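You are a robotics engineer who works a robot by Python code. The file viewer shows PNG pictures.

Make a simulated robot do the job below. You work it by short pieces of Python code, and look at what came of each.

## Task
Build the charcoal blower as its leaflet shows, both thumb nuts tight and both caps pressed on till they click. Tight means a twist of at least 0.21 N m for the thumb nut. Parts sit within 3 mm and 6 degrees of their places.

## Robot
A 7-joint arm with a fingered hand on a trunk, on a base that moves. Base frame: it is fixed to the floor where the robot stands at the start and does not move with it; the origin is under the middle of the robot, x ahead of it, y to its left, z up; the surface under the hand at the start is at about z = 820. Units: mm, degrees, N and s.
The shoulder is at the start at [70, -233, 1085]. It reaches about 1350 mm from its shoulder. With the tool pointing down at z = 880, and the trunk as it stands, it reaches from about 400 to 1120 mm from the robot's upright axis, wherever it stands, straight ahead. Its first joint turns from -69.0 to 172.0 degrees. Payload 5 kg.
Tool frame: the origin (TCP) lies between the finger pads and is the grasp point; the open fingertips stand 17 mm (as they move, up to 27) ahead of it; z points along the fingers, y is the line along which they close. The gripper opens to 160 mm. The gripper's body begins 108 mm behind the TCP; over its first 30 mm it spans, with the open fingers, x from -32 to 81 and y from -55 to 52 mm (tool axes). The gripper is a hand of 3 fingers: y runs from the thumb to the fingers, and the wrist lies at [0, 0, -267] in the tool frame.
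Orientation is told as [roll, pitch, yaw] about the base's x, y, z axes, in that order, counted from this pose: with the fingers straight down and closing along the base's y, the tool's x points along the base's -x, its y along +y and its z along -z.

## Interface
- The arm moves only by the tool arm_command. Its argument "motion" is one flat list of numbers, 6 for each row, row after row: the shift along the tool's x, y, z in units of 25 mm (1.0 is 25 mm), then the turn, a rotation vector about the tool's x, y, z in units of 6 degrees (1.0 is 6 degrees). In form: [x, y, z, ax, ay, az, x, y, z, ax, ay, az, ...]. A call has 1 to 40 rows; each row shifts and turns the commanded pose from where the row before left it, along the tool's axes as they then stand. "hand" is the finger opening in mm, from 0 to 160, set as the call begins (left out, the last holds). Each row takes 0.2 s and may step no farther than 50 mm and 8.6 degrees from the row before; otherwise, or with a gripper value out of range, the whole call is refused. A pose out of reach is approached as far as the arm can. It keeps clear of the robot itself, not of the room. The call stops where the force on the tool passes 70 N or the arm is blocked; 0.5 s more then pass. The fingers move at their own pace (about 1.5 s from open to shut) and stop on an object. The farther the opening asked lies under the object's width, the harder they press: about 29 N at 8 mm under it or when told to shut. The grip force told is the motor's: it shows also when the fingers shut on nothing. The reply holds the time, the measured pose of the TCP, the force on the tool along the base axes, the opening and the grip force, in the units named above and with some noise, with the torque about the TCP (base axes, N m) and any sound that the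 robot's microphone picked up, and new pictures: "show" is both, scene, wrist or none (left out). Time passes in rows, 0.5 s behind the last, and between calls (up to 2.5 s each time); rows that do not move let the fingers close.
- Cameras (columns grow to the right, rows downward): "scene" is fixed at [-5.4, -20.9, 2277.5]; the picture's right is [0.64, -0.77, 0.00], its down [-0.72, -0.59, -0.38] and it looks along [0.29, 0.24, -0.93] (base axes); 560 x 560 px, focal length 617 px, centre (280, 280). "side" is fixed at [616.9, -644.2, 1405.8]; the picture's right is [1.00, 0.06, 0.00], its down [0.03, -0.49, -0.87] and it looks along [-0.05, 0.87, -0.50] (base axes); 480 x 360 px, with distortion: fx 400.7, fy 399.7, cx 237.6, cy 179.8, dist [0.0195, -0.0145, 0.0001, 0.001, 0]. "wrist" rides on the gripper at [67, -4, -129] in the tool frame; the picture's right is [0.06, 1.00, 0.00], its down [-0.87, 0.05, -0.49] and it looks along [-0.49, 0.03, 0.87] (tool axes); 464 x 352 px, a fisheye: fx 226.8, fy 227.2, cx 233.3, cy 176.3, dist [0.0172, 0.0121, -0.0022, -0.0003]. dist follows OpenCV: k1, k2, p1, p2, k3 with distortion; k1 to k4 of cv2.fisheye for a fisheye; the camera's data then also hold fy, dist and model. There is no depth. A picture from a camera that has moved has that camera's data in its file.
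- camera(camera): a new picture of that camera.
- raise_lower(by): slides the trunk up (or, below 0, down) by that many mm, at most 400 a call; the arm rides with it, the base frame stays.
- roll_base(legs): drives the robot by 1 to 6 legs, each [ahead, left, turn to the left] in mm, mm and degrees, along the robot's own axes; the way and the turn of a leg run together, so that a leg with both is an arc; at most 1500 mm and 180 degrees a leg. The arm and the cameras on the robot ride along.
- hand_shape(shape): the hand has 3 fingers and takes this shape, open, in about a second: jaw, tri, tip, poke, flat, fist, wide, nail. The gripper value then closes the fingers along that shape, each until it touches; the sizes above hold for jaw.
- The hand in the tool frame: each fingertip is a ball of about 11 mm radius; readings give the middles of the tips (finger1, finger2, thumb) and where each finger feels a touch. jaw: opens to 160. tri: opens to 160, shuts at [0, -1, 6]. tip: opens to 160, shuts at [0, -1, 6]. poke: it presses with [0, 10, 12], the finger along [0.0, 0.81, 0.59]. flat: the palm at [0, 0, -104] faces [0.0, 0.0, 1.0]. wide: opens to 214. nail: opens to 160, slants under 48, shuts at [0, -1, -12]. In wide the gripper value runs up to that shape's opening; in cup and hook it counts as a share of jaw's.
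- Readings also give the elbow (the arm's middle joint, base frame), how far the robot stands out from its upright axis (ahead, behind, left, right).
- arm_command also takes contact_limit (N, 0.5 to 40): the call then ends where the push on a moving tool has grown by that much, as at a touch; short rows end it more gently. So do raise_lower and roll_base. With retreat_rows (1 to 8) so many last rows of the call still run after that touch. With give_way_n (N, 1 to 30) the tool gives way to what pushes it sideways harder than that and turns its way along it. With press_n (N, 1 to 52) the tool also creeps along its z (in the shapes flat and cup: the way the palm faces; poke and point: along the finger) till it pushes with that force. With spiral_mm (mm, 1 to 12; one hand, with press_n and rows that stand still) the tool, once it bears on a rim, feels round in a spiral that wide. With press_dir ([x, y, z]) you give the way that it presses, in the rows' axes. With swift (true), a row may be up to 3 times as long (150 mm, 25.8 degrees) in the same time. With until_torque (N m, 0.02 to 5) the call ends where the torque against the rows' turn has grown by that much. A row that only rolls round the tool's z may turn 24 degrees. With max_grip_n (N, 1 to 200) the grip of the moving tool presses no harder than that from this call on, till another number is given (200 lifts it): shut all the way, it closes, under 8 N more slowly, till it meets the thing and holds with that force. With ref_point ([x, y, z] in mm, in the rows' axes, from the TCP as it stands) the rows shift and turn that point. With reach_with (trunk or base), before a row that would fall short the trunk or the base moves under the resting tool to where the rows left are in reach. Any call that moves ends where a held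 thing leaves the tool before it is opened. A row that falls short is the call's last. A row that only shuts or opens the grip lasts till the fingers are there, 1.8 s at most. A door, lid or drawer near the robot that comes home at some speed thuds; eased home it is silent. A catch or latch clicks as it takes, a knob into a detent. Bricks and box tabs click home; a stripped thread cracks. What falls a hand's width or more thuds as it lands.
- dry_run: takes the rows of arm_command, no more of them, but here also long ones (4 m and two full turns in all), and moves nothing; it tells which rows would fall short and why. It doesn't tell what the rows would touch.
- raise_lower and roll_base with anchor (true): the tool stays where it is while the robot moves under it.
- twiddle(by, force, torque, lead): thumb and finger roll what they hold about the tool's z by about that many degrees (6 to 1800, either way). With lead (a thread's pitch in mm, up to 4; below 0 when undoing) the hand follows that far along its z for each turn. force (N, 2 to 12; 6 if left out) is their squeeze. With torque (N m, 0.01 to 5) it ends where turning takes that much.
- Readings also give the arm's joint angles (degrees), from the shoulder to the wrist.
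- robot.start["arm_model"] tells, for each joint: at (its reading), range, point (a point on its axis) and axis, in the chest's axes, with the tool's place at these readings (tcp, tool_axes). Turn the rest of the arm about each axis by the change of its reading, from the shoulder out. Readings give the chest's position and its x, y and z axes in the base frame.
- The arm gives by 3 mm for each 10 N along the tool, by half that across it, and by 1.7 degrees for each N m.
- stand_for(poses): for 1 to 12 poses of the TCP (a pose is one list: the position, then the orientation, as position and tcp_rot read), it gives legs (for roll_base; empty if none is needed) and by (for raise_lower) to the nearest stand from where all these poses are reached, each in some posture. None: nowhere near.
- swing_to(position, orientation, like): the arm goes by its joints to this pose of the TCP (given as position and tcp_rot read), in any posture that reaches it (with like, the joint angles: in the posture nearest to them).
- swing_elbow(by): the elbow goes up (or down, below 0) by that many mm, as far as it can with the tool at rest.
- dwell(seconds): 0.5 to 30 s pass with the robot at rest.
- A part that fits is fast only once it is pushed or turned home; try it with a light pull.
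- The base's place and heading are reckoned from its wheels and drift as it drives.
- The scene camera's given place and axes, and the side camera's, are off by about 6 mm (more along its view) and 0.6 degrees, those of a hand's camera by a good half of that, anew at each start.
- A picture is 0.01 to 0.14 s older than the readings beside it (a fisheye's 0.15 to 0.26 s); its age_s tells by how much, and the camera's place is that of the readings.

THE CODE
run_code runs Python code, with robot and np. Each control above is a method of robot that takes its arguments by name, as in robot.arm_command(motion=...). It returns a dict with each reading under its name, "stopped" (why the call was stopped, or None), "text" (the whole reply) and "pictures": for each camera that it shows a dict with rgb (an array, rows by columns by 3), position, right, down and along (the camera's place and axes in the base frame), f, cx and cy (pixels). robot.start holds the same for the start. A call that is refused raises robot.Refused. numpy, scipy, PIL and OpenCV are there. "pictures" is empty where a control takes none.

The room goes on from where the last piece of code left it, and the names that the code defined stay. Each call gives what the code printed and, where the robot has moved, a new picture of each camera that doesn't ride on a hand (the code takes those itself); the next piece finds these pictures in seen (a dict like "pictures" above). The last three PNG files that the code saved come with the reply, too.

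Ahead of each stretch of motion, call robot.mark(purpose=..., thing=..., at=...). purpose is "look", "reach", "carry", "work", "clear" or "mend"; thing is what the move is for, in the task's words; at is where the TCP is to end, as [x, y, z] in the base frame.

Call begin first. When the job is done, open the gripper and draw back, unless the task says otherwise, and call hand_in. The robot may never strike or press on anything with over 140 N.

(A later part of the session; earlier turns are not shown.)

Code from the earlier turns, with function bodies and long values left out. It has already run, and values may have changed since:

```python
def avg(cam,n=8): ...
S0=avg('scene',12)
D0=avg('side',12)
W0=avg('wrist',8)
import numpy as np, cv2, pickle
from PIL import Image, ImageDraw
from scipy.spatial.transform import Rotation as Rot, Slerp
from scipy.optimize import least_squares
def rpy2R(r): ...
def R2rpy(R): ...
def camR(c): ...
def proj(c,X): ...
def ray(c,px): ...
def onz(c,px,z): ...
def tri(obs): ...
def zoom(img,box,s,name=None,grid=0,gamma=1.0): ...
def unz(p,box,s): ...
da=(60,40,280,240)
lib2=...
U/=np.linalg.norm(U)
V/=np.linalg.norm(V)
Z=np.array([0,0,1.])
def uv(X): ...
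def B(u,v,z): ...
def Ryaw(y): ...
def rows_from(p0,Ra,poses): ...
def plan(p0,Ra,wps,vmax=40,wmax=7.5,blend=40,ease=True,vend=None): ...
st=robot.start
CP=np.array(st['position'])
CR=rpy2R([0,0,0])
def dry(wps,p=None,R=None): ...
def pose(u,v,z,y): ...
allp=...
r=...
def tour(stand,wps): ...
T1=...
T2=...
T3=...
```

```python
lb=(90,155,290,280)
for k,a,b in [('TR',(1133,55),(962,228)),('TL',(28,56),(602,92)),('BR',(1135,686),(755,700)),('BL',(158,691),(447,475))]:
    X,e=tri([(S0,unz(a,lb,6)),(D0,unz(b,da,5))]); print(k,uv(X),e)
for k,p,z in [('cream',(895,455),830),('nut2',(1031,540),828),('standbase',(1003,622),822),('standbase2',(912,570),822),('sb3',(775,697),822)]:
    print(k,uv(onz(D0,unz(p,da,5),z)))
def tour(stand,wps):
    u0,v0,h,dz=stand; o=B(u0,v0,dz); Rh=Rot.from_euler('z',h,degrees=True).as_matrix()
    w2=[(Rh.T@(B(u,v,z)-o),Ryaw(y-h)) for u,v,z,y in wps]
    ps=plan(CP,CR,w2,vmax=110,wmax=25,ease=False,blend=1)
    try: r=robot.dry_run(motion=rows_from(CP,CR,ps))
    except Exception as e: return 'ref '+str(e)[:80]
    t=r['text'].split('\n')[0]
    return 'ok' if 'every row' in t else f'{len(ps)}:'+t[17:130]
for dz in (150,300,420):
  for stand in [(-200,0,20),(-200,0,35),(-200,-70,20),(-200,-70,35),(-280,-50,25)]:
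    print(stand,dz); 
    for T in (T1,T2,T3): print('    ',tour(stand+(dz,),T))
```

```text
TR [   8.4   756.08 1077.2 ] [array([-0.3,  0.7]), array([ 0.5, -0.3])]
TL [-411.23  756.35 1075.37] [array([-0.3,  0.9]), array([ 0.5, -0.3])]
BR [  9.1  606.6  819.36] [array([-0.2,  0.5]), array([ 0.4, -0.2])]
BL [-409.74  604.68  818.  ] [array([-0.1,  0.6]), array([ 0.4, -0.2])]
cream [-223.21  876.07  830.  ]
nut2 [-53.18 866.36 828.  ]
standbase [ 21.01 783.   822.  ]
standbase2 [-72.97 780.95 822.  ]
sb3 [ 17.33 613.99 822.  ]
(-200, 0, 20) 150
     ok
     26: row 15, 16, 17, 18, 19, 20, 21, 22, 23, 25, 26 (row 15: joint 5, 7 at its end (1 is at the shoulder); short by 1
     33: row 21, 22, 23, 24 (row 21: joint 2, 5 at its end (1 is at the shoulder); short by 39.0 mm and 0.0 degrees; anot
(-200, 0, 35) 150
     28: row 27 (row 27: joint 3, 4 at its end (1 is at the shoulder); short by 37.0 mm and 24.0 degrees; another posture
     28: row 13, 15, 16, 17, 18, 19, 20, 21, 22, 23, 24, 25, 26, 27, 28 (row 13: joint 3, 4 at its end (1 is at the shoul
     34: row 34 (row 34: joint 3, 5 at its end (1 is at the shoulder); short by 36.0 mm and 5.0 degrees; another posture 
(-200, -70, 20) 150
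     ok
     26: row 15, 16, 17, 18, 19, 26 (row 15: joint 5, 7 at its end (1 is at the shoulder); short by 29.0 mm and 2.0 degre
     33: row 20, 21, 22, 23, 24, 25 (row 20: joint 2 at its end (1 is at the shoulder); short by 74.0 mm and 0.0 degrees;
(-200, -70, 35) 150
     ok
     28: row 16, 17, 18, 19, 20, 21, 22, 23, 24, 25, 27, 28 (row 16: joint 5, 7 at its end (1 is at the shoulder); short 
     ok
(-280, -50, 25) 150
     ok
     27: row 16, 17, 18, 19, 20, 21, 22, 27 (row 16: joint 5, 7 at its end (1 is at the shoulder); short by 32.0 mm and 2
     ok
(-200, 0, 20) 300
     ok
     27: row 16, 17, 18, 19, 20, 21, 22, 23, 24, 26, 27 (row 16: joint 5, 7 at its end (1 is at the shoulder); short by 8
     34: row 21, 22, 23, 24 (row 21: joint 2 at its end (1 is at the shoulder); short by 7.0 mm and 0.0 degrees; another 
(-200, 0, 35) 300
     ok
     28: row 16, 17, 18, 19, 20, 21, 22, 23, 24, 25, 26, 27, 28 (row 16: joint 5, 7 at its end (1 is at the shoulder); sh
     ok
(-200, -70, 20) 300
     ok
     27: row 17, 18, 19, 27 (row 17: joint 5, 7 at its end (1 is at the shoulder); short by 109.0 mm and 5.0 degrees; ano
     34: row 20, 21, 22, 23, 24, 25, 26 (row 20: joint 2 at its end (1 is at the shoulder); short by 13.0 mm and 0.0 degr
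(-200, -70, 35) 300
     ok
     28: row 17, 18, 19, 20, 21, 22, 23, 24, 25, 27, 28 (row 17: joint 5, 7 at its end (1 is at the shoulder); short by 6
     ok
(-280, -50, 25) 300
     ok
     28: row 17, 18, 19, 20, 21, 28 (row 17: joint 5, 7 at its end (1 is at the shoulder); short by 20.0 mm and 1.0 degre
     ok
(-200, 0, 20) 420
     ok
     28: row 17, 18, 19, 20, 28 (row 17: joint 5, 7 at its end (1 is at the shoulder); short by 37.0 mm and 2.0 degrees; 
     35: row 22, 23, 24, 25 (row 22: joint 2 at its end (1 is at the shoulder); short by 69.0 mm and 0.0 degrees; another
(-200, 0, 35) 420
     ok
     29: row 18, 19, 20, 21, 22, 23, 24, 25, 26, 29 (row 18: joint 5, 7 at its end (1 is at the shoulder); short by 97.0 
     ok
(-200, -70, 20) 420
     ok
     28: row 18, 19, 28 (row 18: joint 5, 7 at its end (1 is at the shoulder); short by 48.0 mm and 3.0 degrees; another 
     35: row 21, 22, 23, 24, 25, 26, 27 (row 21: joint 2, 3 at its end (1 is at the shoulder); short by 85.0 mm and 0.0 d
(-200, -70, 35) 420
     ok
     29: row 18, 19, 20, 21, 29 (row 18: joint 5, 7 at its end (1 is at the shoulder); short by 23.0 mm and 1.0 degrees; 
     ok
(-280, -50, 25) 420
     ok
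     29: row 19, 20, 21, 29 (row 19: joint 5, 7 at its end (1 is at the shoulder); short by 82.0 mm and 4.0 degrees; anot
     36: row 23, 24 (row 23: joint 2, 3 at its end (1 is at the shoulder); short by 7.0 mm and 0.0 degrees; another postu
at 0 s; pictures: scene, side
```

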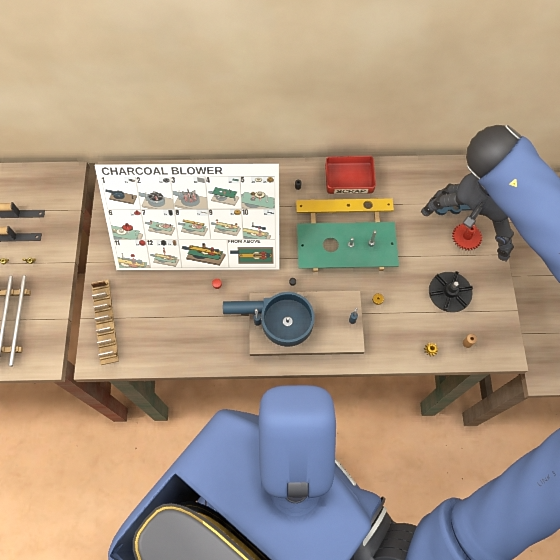

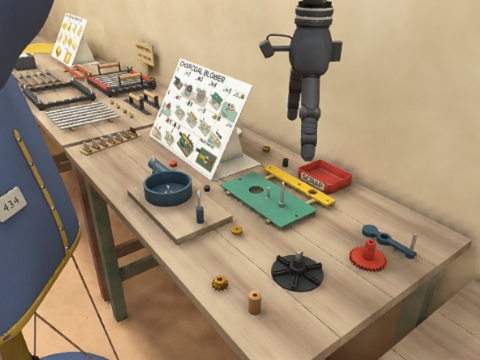

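```python
L=[robot.camera(camera='wrist')['pictures']['wrist'] for i in range(8)]
print(np.array([l['position'] for l in L])); print(np.array([l['along'] for l in L])*100)
print(robot.camera(camera='wrist').keys())
def rect(c,center,half,res,z=None,name=None,gamma=1.0,ax=None):
    a,b=(U,V) if ax is None else ax
    hx,hy=(half,half) if np.isscalar(half) else half
    xs=np.arange(-hx,hx,res)+res/2; ys=np.arange(hy,-hy,-res)-res/2
    G=np.array(center,float)[None,None]+xs[None,:,None]*a+ys[:,None,None]*b
    px=proj(c,G.reshape(-1,3)).reshape(G.shape[0],G.shape[1],2).astype(np.float32)
    im=cv2.remap(np.asarray(c['rgb'],np.float32),px[...,0],px[...,1],cv2.INTER_CUBIC)
    im=(255*(np.clip(im,0,255)/255)**gamma).astype(np.uint8)
    if name: Image.fromarray(im).save(name)
    return im
ims=[rect(c,B(445,543,826),70,0.3,gamma=0.6) for c in (S0,D0,W0)]
Image.fromarray(np.hstack(ims)).save('a.png')
zoom(D0['rgb'],(265,240,330,300),14,'b.png',gamma=0.6)
```

```text
[[ 626.3   42.3 1255.3]
 [ 626.3   42.3 1255.3]
 [ 626.3   42.3 1255.3]
 [ 626.3   42.3 1255.3]
 [ 626.3   42.3 1255.3]
 [ 626.3   42.3 1255.3]
 [ 626.3   42.3 1255.3]
 [ 626.3   42.3 1255.3]]
[[ 48.95   3.08 -87.14]
 [ 48.95   3.08 -87.14]
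 [ 48.95   3.08 -87.14]
 [ 48.95   3.08 -87.14]
 [ 48.95   3.08 -87.14]
 [ 48.95   3.08 -87.14]
 [ 48.95   3.08 -87.14]
 [ 48.95   3.08 -87.14]]
dict_keys(['stopped', 'text', 'taken', 'pictures'])
at 0 s; pictures: a.png, b.png
```

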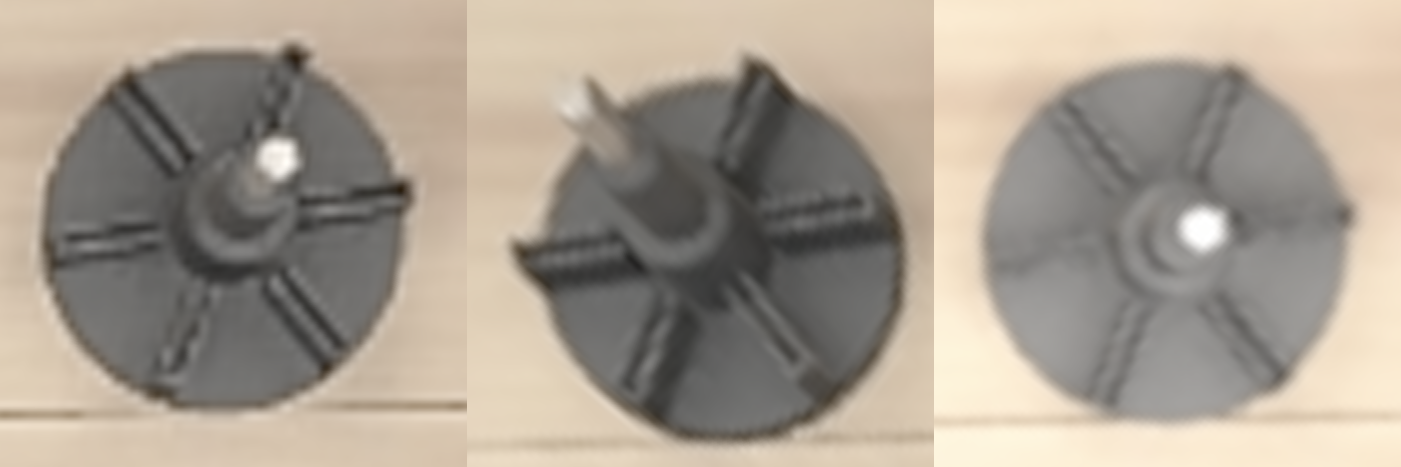

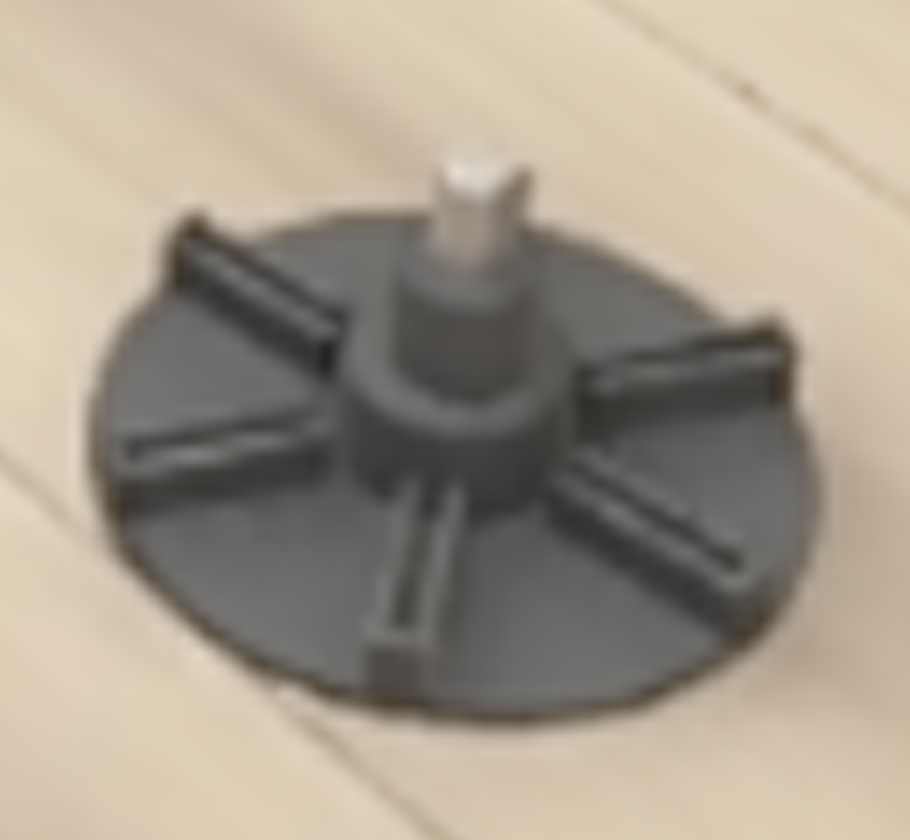

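```python
LOG=[]; last=None
def brief(r):
    s=f"t={r.get('t')} uv={uv(r['position'])} rot={r['tcp_rot']} F={r['contact_force']} T={r['torque']} w={r['grip_width']} g={r['grasp_force']} stop={r['stopped']}"
    return s
KNOWN={'t','position','tcp_rot','contact_force','torque','grip_width','grasp_force','shape','fingertips','joint angles','elbow','trunk travel left (down, up)','robot x, y, heading','stands out','chest position','chest axes'}
def extra(r): return [l for l in r['text'].split('\n') if l.split(':')[0] not in KNOWN]
def note(r,quiet=False):
    global last
    last=r; LOG.append({k:v for k,v in r.items() if k!='pictures'})
    if not quiet: print(brief(r)); print('   tips',r['fingertips'],'J',r['joint angles'],extra(r))
    return r
def send(poses,quiet=False,**kw):
    global CP,CR
    r=robot.arm_command(motion=rows_from(CP,CR,poses),**kw)
    CP,CR=np.array(poses[-1][0],float),poses[-1][1]
    note(r,quiet); LOG[-1]['cmd']=(CP.copy(),CR.copy())
    if not quiet: print('   meas-cmd',uv(np.array(r['position'])-CP),np.degrees(Rot.from_matrix(rpy2R(r['tcp_rot'])@CR.T).as_rotvec()))
    return r
def go(wps,vmax=45,wmax=8,blend=40,ease=True,still=0,check=True,**kw):
    ps=plan(CP,CR,wps,vmax=vmax,wmax=wmax,blend=blend,ease=ease); ps+= [ps[-1]]*still
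    if check:
        d=robot.dry_run(motion=rows_from(CP,CR,ps))
        if 'every row is in reach' not in d['text']: raise RuntimeError(d['text'])
    return send(ps,**kw)
def mark(p,t,at): robot.mark(purpose=p,thing=t,at=[float(x) for x in at])
WP={}
def snap(name,n=4):
    L=[robot.camera(camera='wrist')['pictures']['wrist'] for i in range(n)]
    d=dict(L[-1]); d['rgb']=np.mean([l['rgb'].astype(np.float32) for l in L],0)
    d['tp']=np.array(last['position']); d['tR']=rpy2R(last['tcp_rot']); d['cp']=CP.copy(); d['cR']=CR.copy(); d['tips']=np.array(last['fingertips'])
    WP[name]=d; return d
mark('reach','rotor',B(445,543,858))
r=note(robot.hand_shape(shape='tri'))
r=go([(B(445,543,925),Ryaw(5))],hand=50)
c=snap('rot1'); zoom(c['rgb'],(0,0,464,352),2.5,'a.png')
print(c['tR'].T@(c['position']-c['tp']), c['tR'].T@camR(c))
```

```text
t=0.9 uv=[ 405.21  563.1  1128.1 ] rot=[0.1, 0.1, 0.0] F=[-0.6, 0.2, 0.3] T=[0.01, 0.0, 0.0] w=160.0 g=0.0 stop=None
   tips [[14.3, 89.6, 7.4], [-15.5, 90.0, 7.0], [0.3, -91.8, 5.4]] J [135.6, 13.7, -106.2, 93.9, -83.7, 43.5, 76.2] []
t=3.5 uv=[442.79 543.46 924.6 ] rot=[0.2, 0.1, 4.7] F=[0.2, 0.1, 0.0] T=[0.03, 0.0, 0.01] w=48.3 g=0.1 stop=None
   tips [[14.5, 34.6, 7.2], [-15.0, 35.3, 7.3], [-0.3, -36.2, 4.6]] J [128.6, 17.6, -117.7, 107.3, -64.8, 30.4, 82.8] ["joints allow a turn about the tool's z of: [90.0, -260.0]"]
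   meas-cmd [-2.21  0.46 -0.4 ] [ 0.19  0.12 -0.3 ]
[  65.39   -3.82 -129.2 ] [[ 0.06 -0.87 -0.49]
 [ 1.    0.05  0.03]
 [-0.   -0.49  0.87]]
at 4 s; pictures: scene, side, a.png
```

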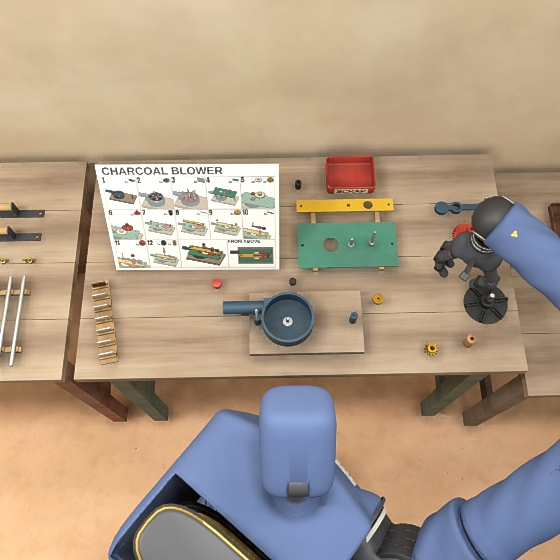

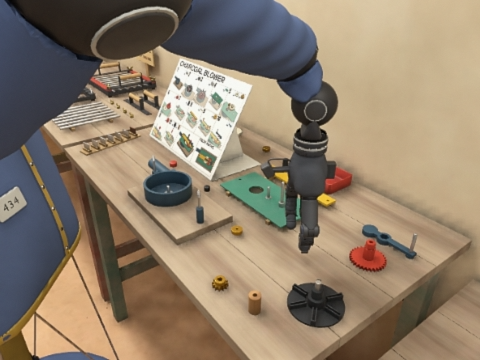

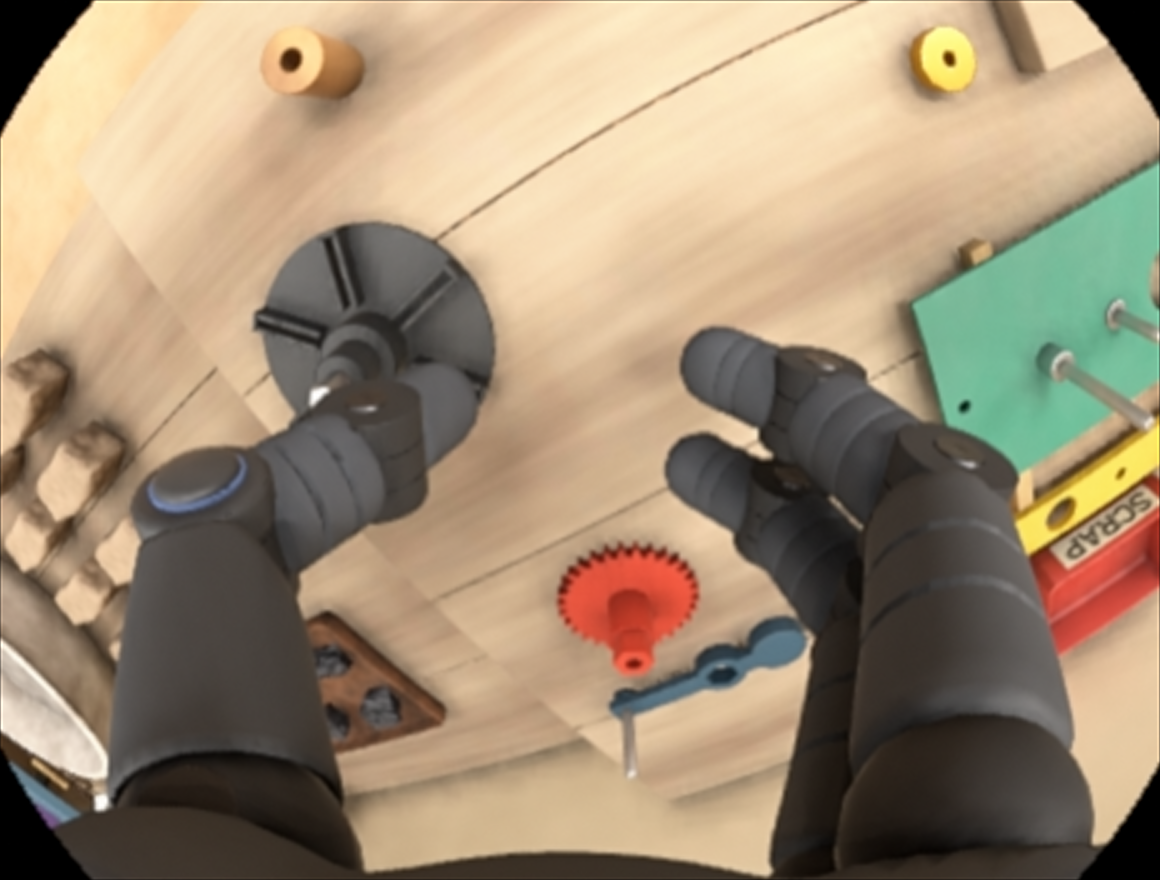

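```python
S1=avg('scene',6); D1=avg('side',6); c=snap('rot1b')
print(np.abs(WP['rot1']['rgb']-c['rgb']).max(), np.abs(seen['scene']['rgb']-S1['rgb']).max())
ims=[rect(x,B(525,520,824),75,0.3,gamma=0.6) for x in (S1,D1,c)]
Image.fromarray(np.hstack(ims)).save('a.png')
d=np.abs(S1['rgb']-S0['rgb']).sum(2); zoom(np.dstack([d]*3),(0,120,560,400),2,'b.png')
print(LOG[-1]['text'])
```

```text
8.75 4.0
t: 3.5
position: [701.0, 3.2, 924.6]
tcp_rot: [0.2, 0.1, 4.7]
contact_force: [0.2, 0.1, 0.0]
torque: [0.03, 0.0, 0.01]
grip_width: 48.3
grasp_force: 0.1
shape: tri
fingertips: [[14.5, 34.6, 7.2], [-15.0, 35.3, 7.3], [-0.3, -36.2, 4.6]]
joint angles: [128.6, 17.6, -117.7, 107.3, -64.8, 30.4, 82.8]
elbow: [507.8, -374.0, 1410.4]
joints allow a turn about the tool's z of: [90.0, -260.0]
trunk travel left (down, up): [-475.0, 465.0]
robot x, y, heading: [-0.6, -1.5, 0.1]
stands out: [755.0, 280.0, 280.0, 462.0]
chest position: [6.0, -3.5, 1085.6]
chest axes: [[1.0, 0.0, -0.0045], [0.0, 1.0, 0.0024], [0.0045, -0.0024, 1.0]]
at 4 s; pictures: a.png, b.png
```

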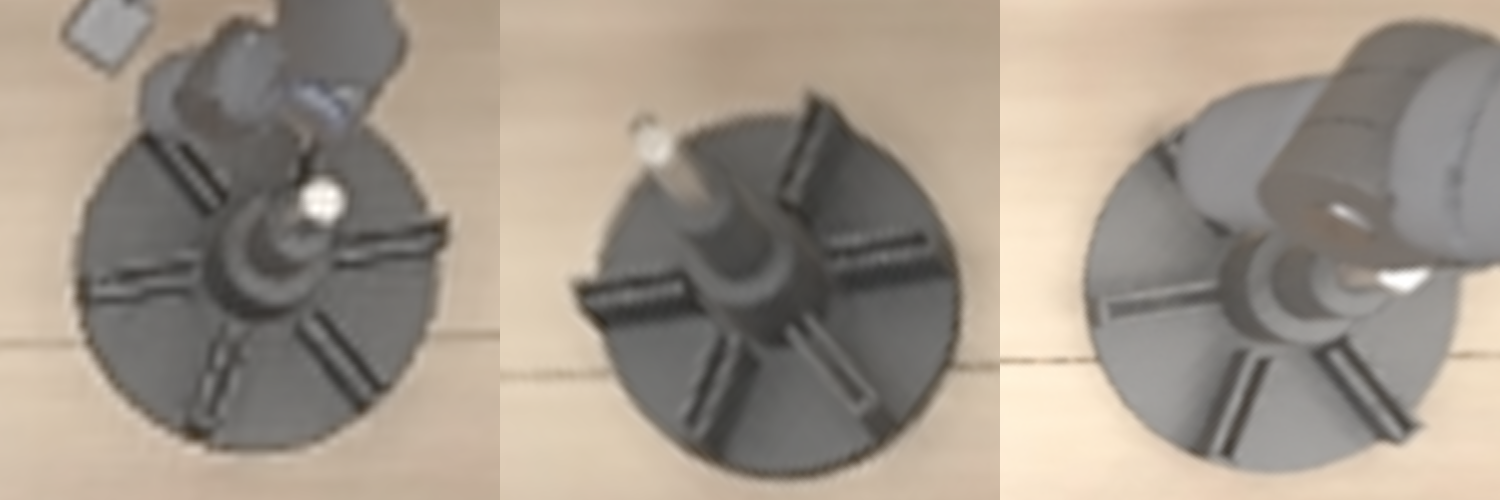

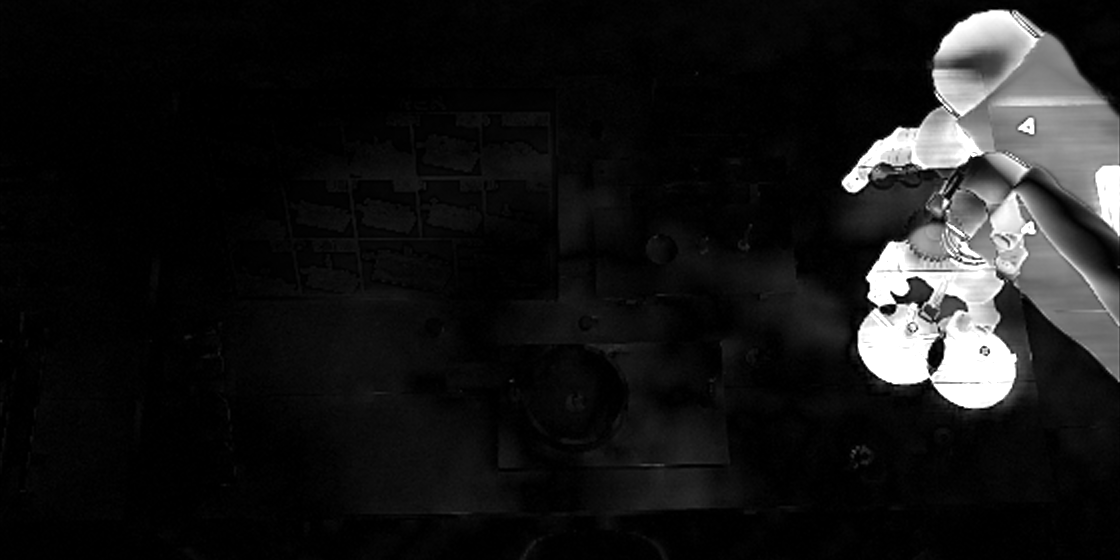

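```python
def circ(cen,r,n=60,a=np.array([1.,0,0]),b=np.array([0,1.,0])):
    t=np.linspace(0,2*np.pi,n); return np.array(cen)+r*(np.cos(t)[:,None]*a+np.sin(t)[:,None]*b)
def ball(c,cen,r):
    d=np.array(cen)-np.array(c['position']); D=np.linalg.norm(d); d/=D
    a=np.cross(d,[0.3,0.5,0.1]); a/=np.linalg.norm(a); b=np.cross(d,a)
    return circ(np.array(cen)-d*r*r/D,r*np.sqrt(1-r*r/D/D),60,a,b)
def overlay(c,curves,box,s,name=None,gamma=0.7,cols=None):
    im=np.ascontiguousarray(zoom(c['rgb'],box,s,gamma=gamma))
    for i,X in enumerate(curves):
        p=(proj(c,X)-np.array(box[:2],int)+0.5)*s-0.5
        col=cols[i] if cols else (0,255,0)
        if len(p)==1: cv2.drawMarker(im,tuple(int(round(x)) for x in p[0]),col,cv2.MARKER_CROSS,10,1)
        else: cv2.polylines(im,[np.round(p*16).astype(np.int32)],False,col,1,cv2.LINE_AA,4)
    if name: Image.fromarray(im).save(name)
    return im
c=WP['rot1b']
cur=[ball(c,c['tp']+c['tR']@t,11) for t in c['tips']]
ro=B(531.5,509,0)
cur+=[circ(ro+Z*823,54),circ(ro+Z*838,15.5),circ(ro+Z*857,9),circ(ro+Z*873,6)]
overlay(c,cur,(80,70,340,230),5,'a.png');
```

```text
at 4 s; pictures: a.png
```

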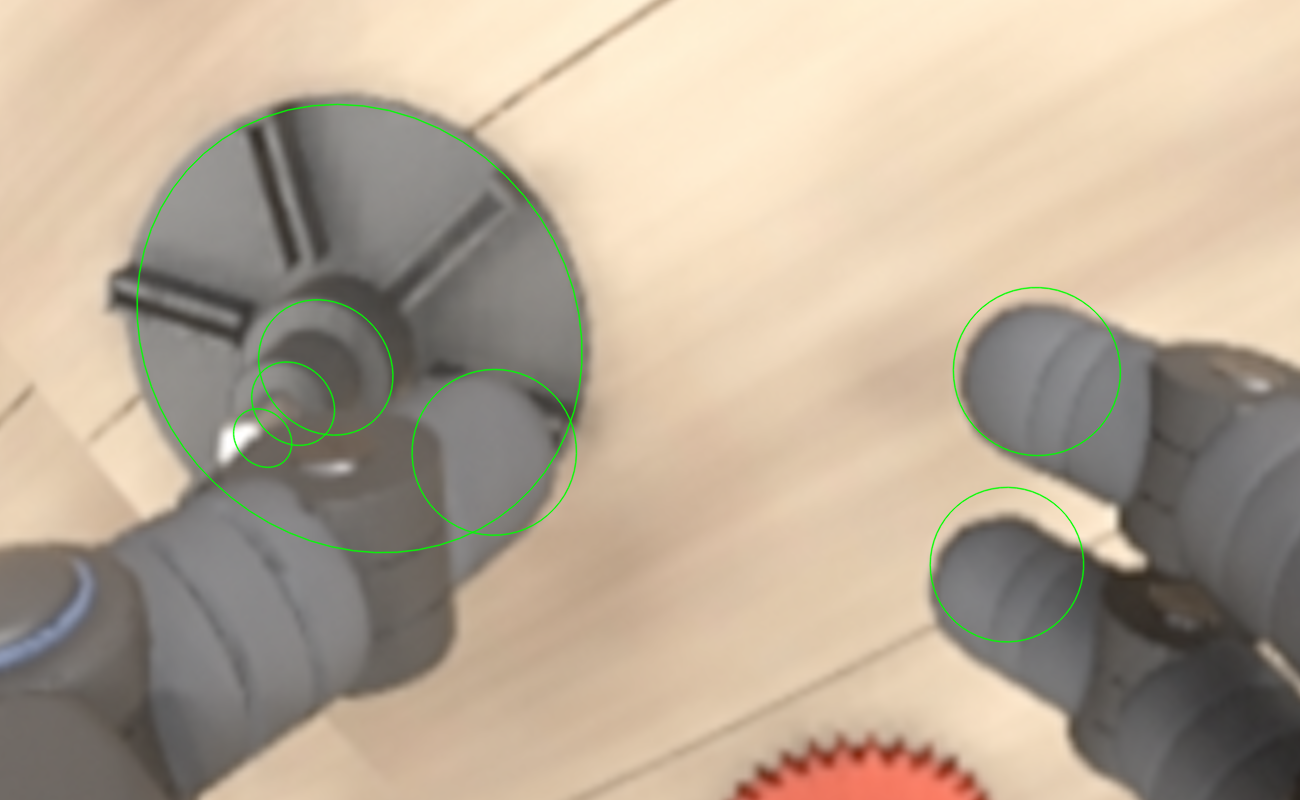

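```python
R=Ryaw(5); tgt=B(531.5,509,893)-R@np.array([0,3,0])
mark('reach','rotor',tgt-35*Z)
r=go([(tgt+Z*25,R),(tgt,R)],vmax=35,blend=25,hand=40)
c=snap('rot2')
cur=[ball(c,c['tp']+c['tR']@t,11) for t in c['tips']]
cur+=[circ(ro+Z*823,55),circ(ro+Z*838,15.5),circ(ro+Z*857,9),circ(ro+Z*873,6)]
overlay(c,cur,(130,50,340,230),6,'a.png'); zoom(c['rgb'],(0,0,464,352),2.5,'b.png')
print(c['tR'].T@(c['position']-c['tp']))
```

```text
t=5.1 uv=[530.67 506.28 893.1 ] rot=[0.2, 0.1, 4.7] F=[0.1, 0.4, -0.9] T=[-0.01, 0.01, -0.01] w=38.7 g=0.1 stop=None
   tips [[15.4, 30.2, 5.7], [-15.1, 30.2, 6.9], [-0.5, -30.7, 5.4]] J [127.6, 24.3, -122.6, 107.7, -64.8, 27.4, 75.1] ["joints allow a turn about the tool's z of: [100.0, -250.0]"]
   meas-cmd [-3.3  -1.03  0.1 ] [ 0.19  0.12 -0.3 ]
[  64.54   -3.19 -128.5 ]
at 5 s; pictures: scene, side, a.png, b.png
```

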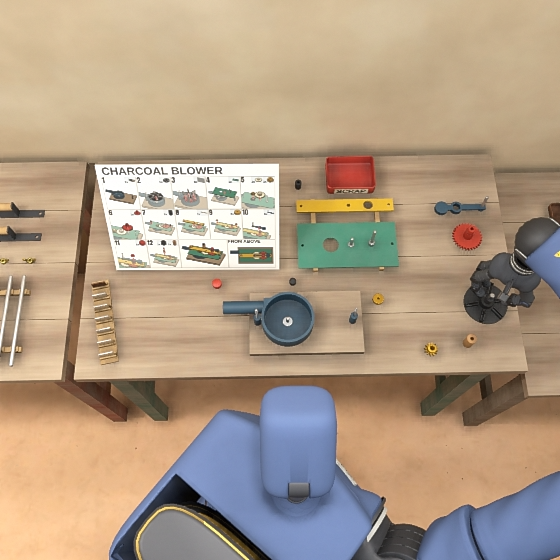

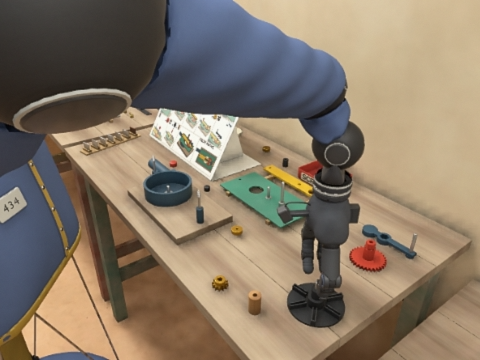

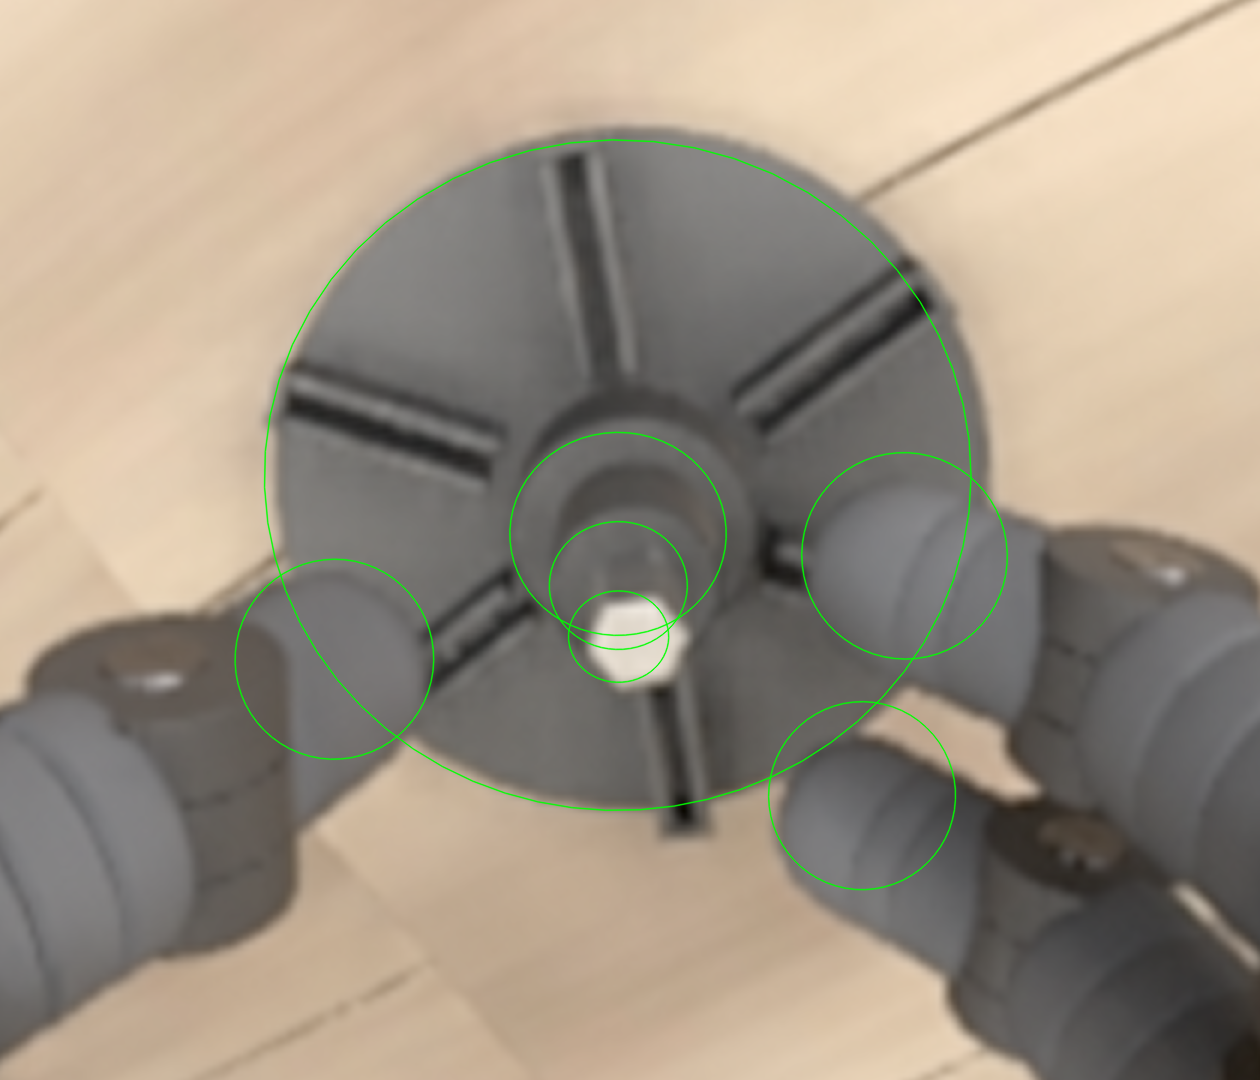

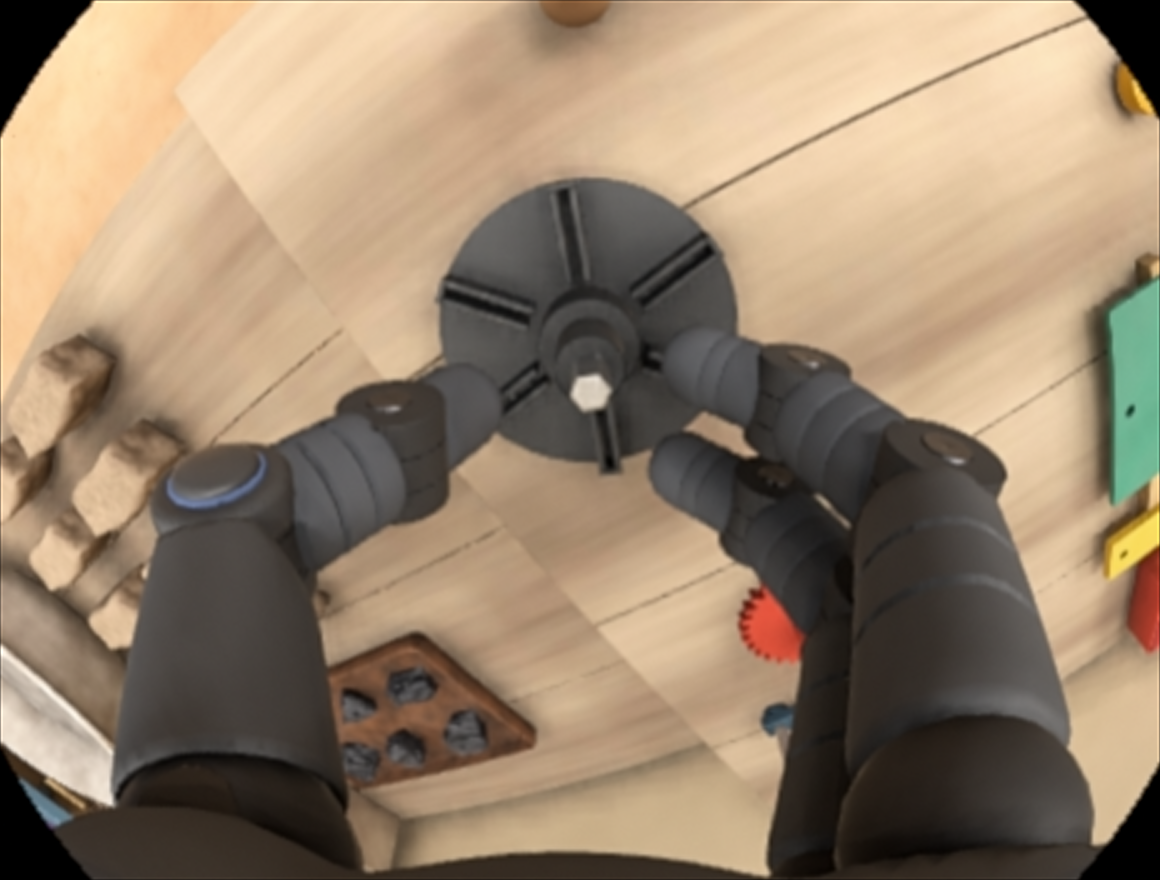

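```python
lib3=r'''
from scipy.ndimage import map_coordinates, gaussian_filter, gaussian_filter1d
def arc(cen,r,a0=0,a1=360,n=None,a=None,b=None):
    a=U if a is None else a; b=V if b is None else b
    n=n or max(6,int((a1-a0)/6)); t=np.radians(np.linspace(a0,a1,n)); return np.array(cen)+r*(np.cos(t)[:,None]*a+np.sin(t)[:,None]*b)
def ballarc(c,cen,r,a0,a1,n=20):
    d=np.array(cen)-np.array(c['position']); D=np.linalg.norm(d); d/=D
    Rc=camR(c); a=Rc[:,0]-d*(Rc[:,0]@d); a/=np.linalg.norm(a); b=-np.cross(d,a)
    return arc(np.array(cen)-d*r*r/D,r*np.sqrt(1-r*r/D/D),a0,a1,n,a,b)
def seg(a,b,n=12): return np.linspace(np.array(a,float),np.array(b,float),n)
def find_edges(c,X,w,sign=0,chan=None):
    p=proj(c,X); t=np.gradient(p,axis=0); t/=np.linalg.norm(t,axis=1)[:,None]+1e-9; nrm=np.stack([t[:,1],-t[:,0]],1)
    s=np.arange(-w-1.5,w+1.51,0.1); Q=p[:,None]+s[None,:,None]*nrm[:,None]
    img=c.get('_g')
    if img is None: img=c['_g']=np.sqrt(np.maximum(np.asarray(c['rgb'],np.float32),0))*16
    ch=[map_coordinates(img[...,k],[Q[...,1],Q[...,0]],order=3,mode='nearest') for k in range(3)]
    g=np.array([gaussian_filter1d(x,4,axis=1,order=1)*10 for x in ch])
    if chan is not None: G=np.tensordot(np.array(chan,float),g,1); G=G*sign if sign else np.abs(G)
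    else: G=np.sqrt((g**2).sum(0)) if sign==0 else sign*g.mean(0)
    G=G[:,15:-15]; s=s[15:-15]; G=G*(1-0.25*(s/w)**2)
    i=G.argmax(1); q=p+s[i][:,None]*nrm; st=G.max(1); ok=(i>0)&(i<len(s)-1)&(st>2)
    H,W=img.shape[:2]; ok&=(q[:,0]>1)&(q[:,0]<W-2)&(q[:,1]>1)&(q[:,1]<H-2)
    return q,nrm,ok
def edgefit(fn,x0,ws=(5,3,2,1.5),prior=None,verbose=True):
    """fn(x)-> list of (cam,points[,sign[,chan]])"""
    x=np.array(x0,float); x0=x.copy()
    for w in ws:
        E=[find_edges(k[0],k[1],w,*k[2:]) for k in fn(x)]
        def res(x):
            r=[(((proj(k[0],k[1])-q)*n).sum(1))[ok] for k,(q,n,ok) in zip(fn(x),E)]
            if prior is not None: r.append((x-x0)/np.array(prior)*0.3)
            return np.concatenate(r)
        s=least_squares(res,x,loss='cauchy',f_scale=0.4,diff_step=None); x=s.x
    r=s.fun
    if verbose:
        try: sd=np.sqrt(np.diag(np.linalg.inv(s.jac.T@s.jac)))*0.3
        except Exception: sd=None
        print('fit',x,'sd',sd,'n',len(r),'med|r| %.2f'%np.median(np.abs(r)))
    return x
def showfit(fn,x,c,box,s,name=None,gamma=0.7): return overlay(c,[k[1] for k in fn(x) if k[0] is c or k[0].get('rgb') is c['rgb']],box,s,name,gamma)
'''
open('lib3.py','w').write(lib3); exec(lib3)
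for k in ('rot1','rot2'):
    c=WP[k]; print(c['cR'].T@(c['position']-c['cp']), (c['tR'].T@camR(c)).round(4).tolist())
print((rpy2R(st['tcp_rot']).T@camR(W0)).round(4).tolist())
Ms=[WP[k]['tR'].T@camR(WP[k]) for k in ('rot1','rot2')]+[rpy2R(st['tcp_rot']).T@camR(W0)]
Mn=Rot.from_matrix(np.array(Ms)).mean().as_matrix(); tn=np.array([67.,-4,-129])
W0['tips']=np.array(st['fingertips'])
def toolcam(c,t,M=None):
    d=dict(c); M=Mn if M is None else M; d['position']=np.array(t); d['right'],d['down'],d['along']=M.T
    if '_g' not in c: c['_g']=np.sqrt(np.maximum(np.asarray(c['rgb'],np.float32),0))*16
    d['_g']=c['_g']; return d
def fn(x):
    out=[]
    for c,wd in ((WP['rot1b'],35.35),(WP['rot2'],30.3)):
        d=toolcam(c,x[:3])
        out+=[(d,ballarc(d,[15,wd-0.4,6.7],x[3],80,240)),(d,ballarc(d,[-15,wd-0.4,6.7],x[3],80,240)),(d,ballarc(d,[0,-wd-0.4,5],x[3],-50,100))]
    return out
x=edgefit(fn,[67,-4,-129,10.5],prior=[3,3,3,2])
c=WP['rot2']; d=toolcam(c,x[:3]); overlay(d,[k[1] for k in fn(x)[3:]],(150,120,320,220),8,'a.png');
def fr(x):
    c=WP['rot2']; return [(c,arc(B(x[0],x[1],823),x[2],130,330))]
xr=edgefit(fr,[529,507,55]); showfit(fr,xr,c,(130,50,340,230),5,'b.png');
```

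```text
[  66.06   -1.84 -128.9 ] [[0.0614, -0.8677, -0.4932], [0.9981, 0.0528, 0.0314], [-0.0012, -0.4942, 0.8693]]
[  67.05   -1.16 -128.7 ] [[0.0636, -0.8679, -0.4927], [0.998, 0.0546, 0.0326], [-0.0014, -0.4938, 0.8696]]
[[0.061, -0.869, -0.491], [0.9981, 0.0527, 0.0308], [-0.0009, -0.492, 0.8706]]
fit [  65.47   -3.11 -123.6    10.44] sd [0.17 0.06 0.34 0.05] n 117 med|r| 0.36
fit [528.82 509.18  55.58] sd [0.12 0.15 0.12] n 30 med|r| 0.11
at 5 s; pictures: a.png, b.png
```

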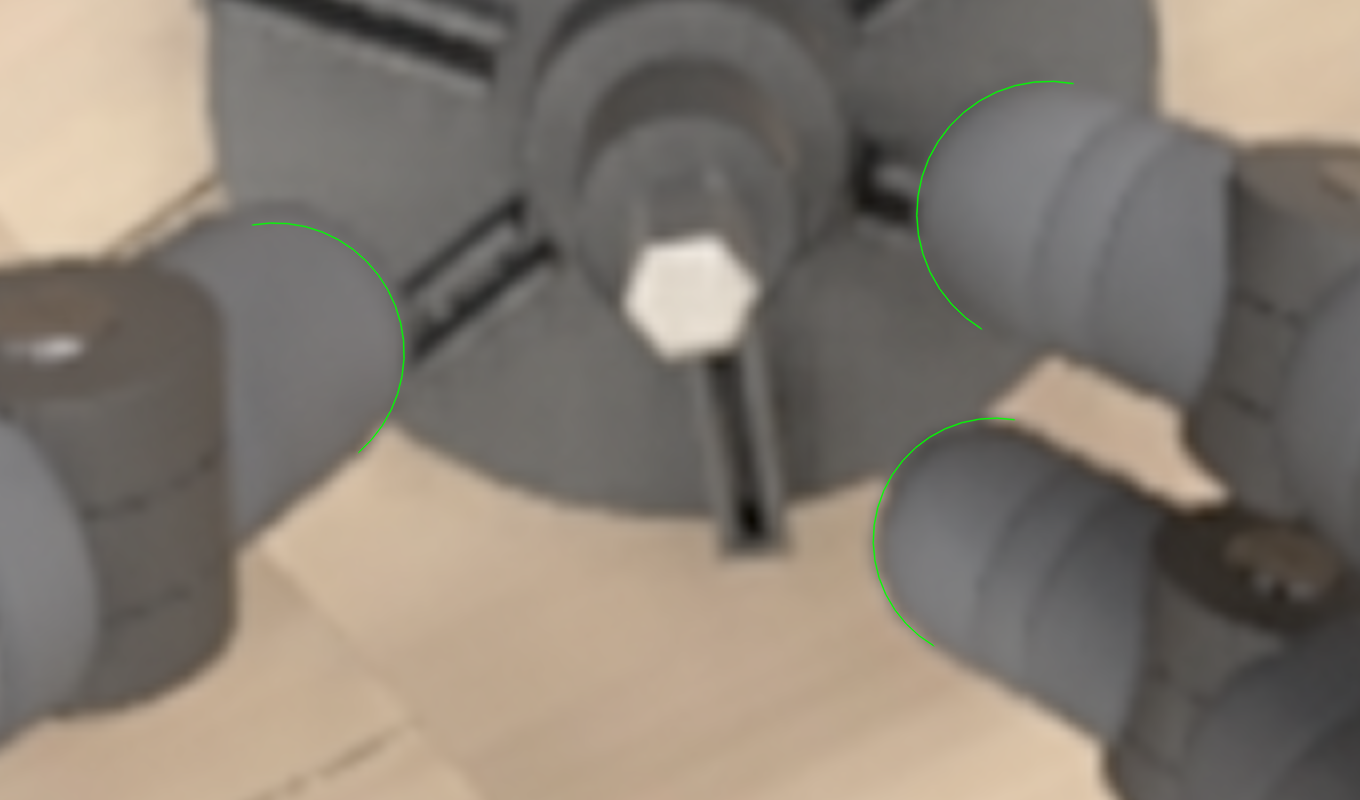

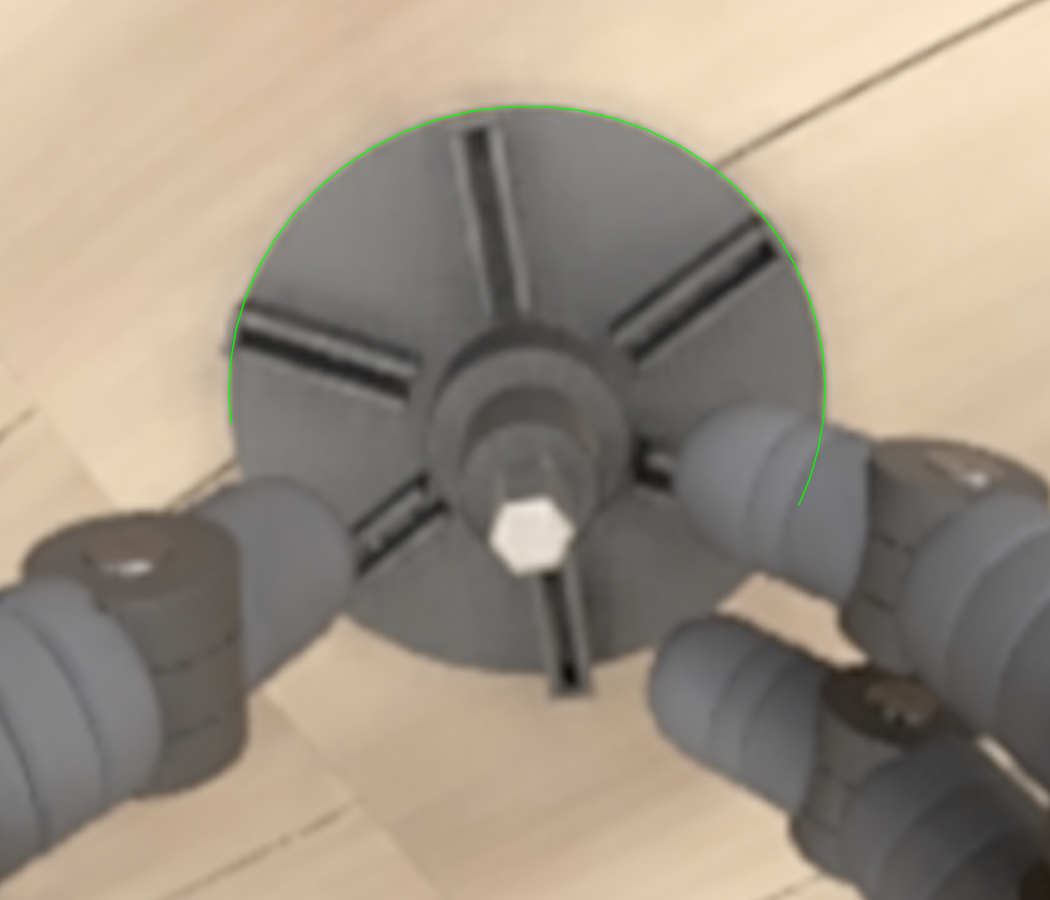

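```python
def toolpose(c):
    R=camR(c)@Mn.T; return np.array(c['position'])-R@tn,R
def intool(c,X):
    p,R=toolpose(c); return R.T@(np.array(X)-p)
c=WP['rot2']; e=intool(c,B(528.8,509.2,852)); print('rotor in tool',e)
tgt=CP+CR@np.array([e[0]+0.5,e[1]-2.5,0]); tgt[2]=858
mark('reach','rotor',tgt)
r=go([(tgt,CR)],vmax=20,hand=30)
r=send([(CP,CR)],hand=0,max_grip_n=14)
c=snap('rot3'); zoom(c['rgb'],(130,50,340,260),5,'a.png',gamma=0.7)
print(c['cR'].T@(c['position']-c['cp']), c['tR'].T@(c['position']-c['tp']))
```

```text
rotor in tool [ 1.12  2.1  40.64]
t=6.0 uv=[530.07 506.64 857.3 ] rot=[0.1, 0.1, 4.7] F=[-0.5, 0.1, -0.4] T=[0.05, -0.02, -0.01] w=26.6 g=0.0 stop=None
   tips [[14.8, 20.6, 5.0], [-14.9, 20.6, 5.2], [0.2, -19.5, 2.3]] J [125.4, 24.3, -123.6, 108.7, -63.1, 24.5, 76.1] ["joints allow a turn about the tool's z of: [100.0, -250.0]"]
   meas-cmd [-3.32  0.9  -0.7 ] [ 0.09  0.11 -0.3 ]
t=7.3 uv=[531.27 506.69 859.  ] rot=[0.6, -0.1, 4.7] F=[-0.2, -0.4, 1.5] T=[0.14, 0.0, 0.0] w=13.9 g=14.3 stop=None
   tips [[14.8, 17.5, 6.2], [-14.6, 18.6, 6.7], [0.1, -17.6, 3.8]] J [125.4, 24.4, -123.6, 108.7, -63.0, 24.5, 76.0] ['mean force: [0.07, 0.09, 0.56]', 'touch: [[8.8, 14.1, 17.5], [-9.2, 16.2, 18.4], [-0.6, -8.7, 5.3]]', "joints allow a turn about the tool's z of: [100.0, -250.0]"]
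   meas-cmd [-2.12  0.95  1.  ] [ 0.61 -0.05 -0.3 ]
[  66.73   -0.75 -130.6 ] [  66.07   -2.02 -129.74]
at 7 s; pictures: scene, side, a.png
```

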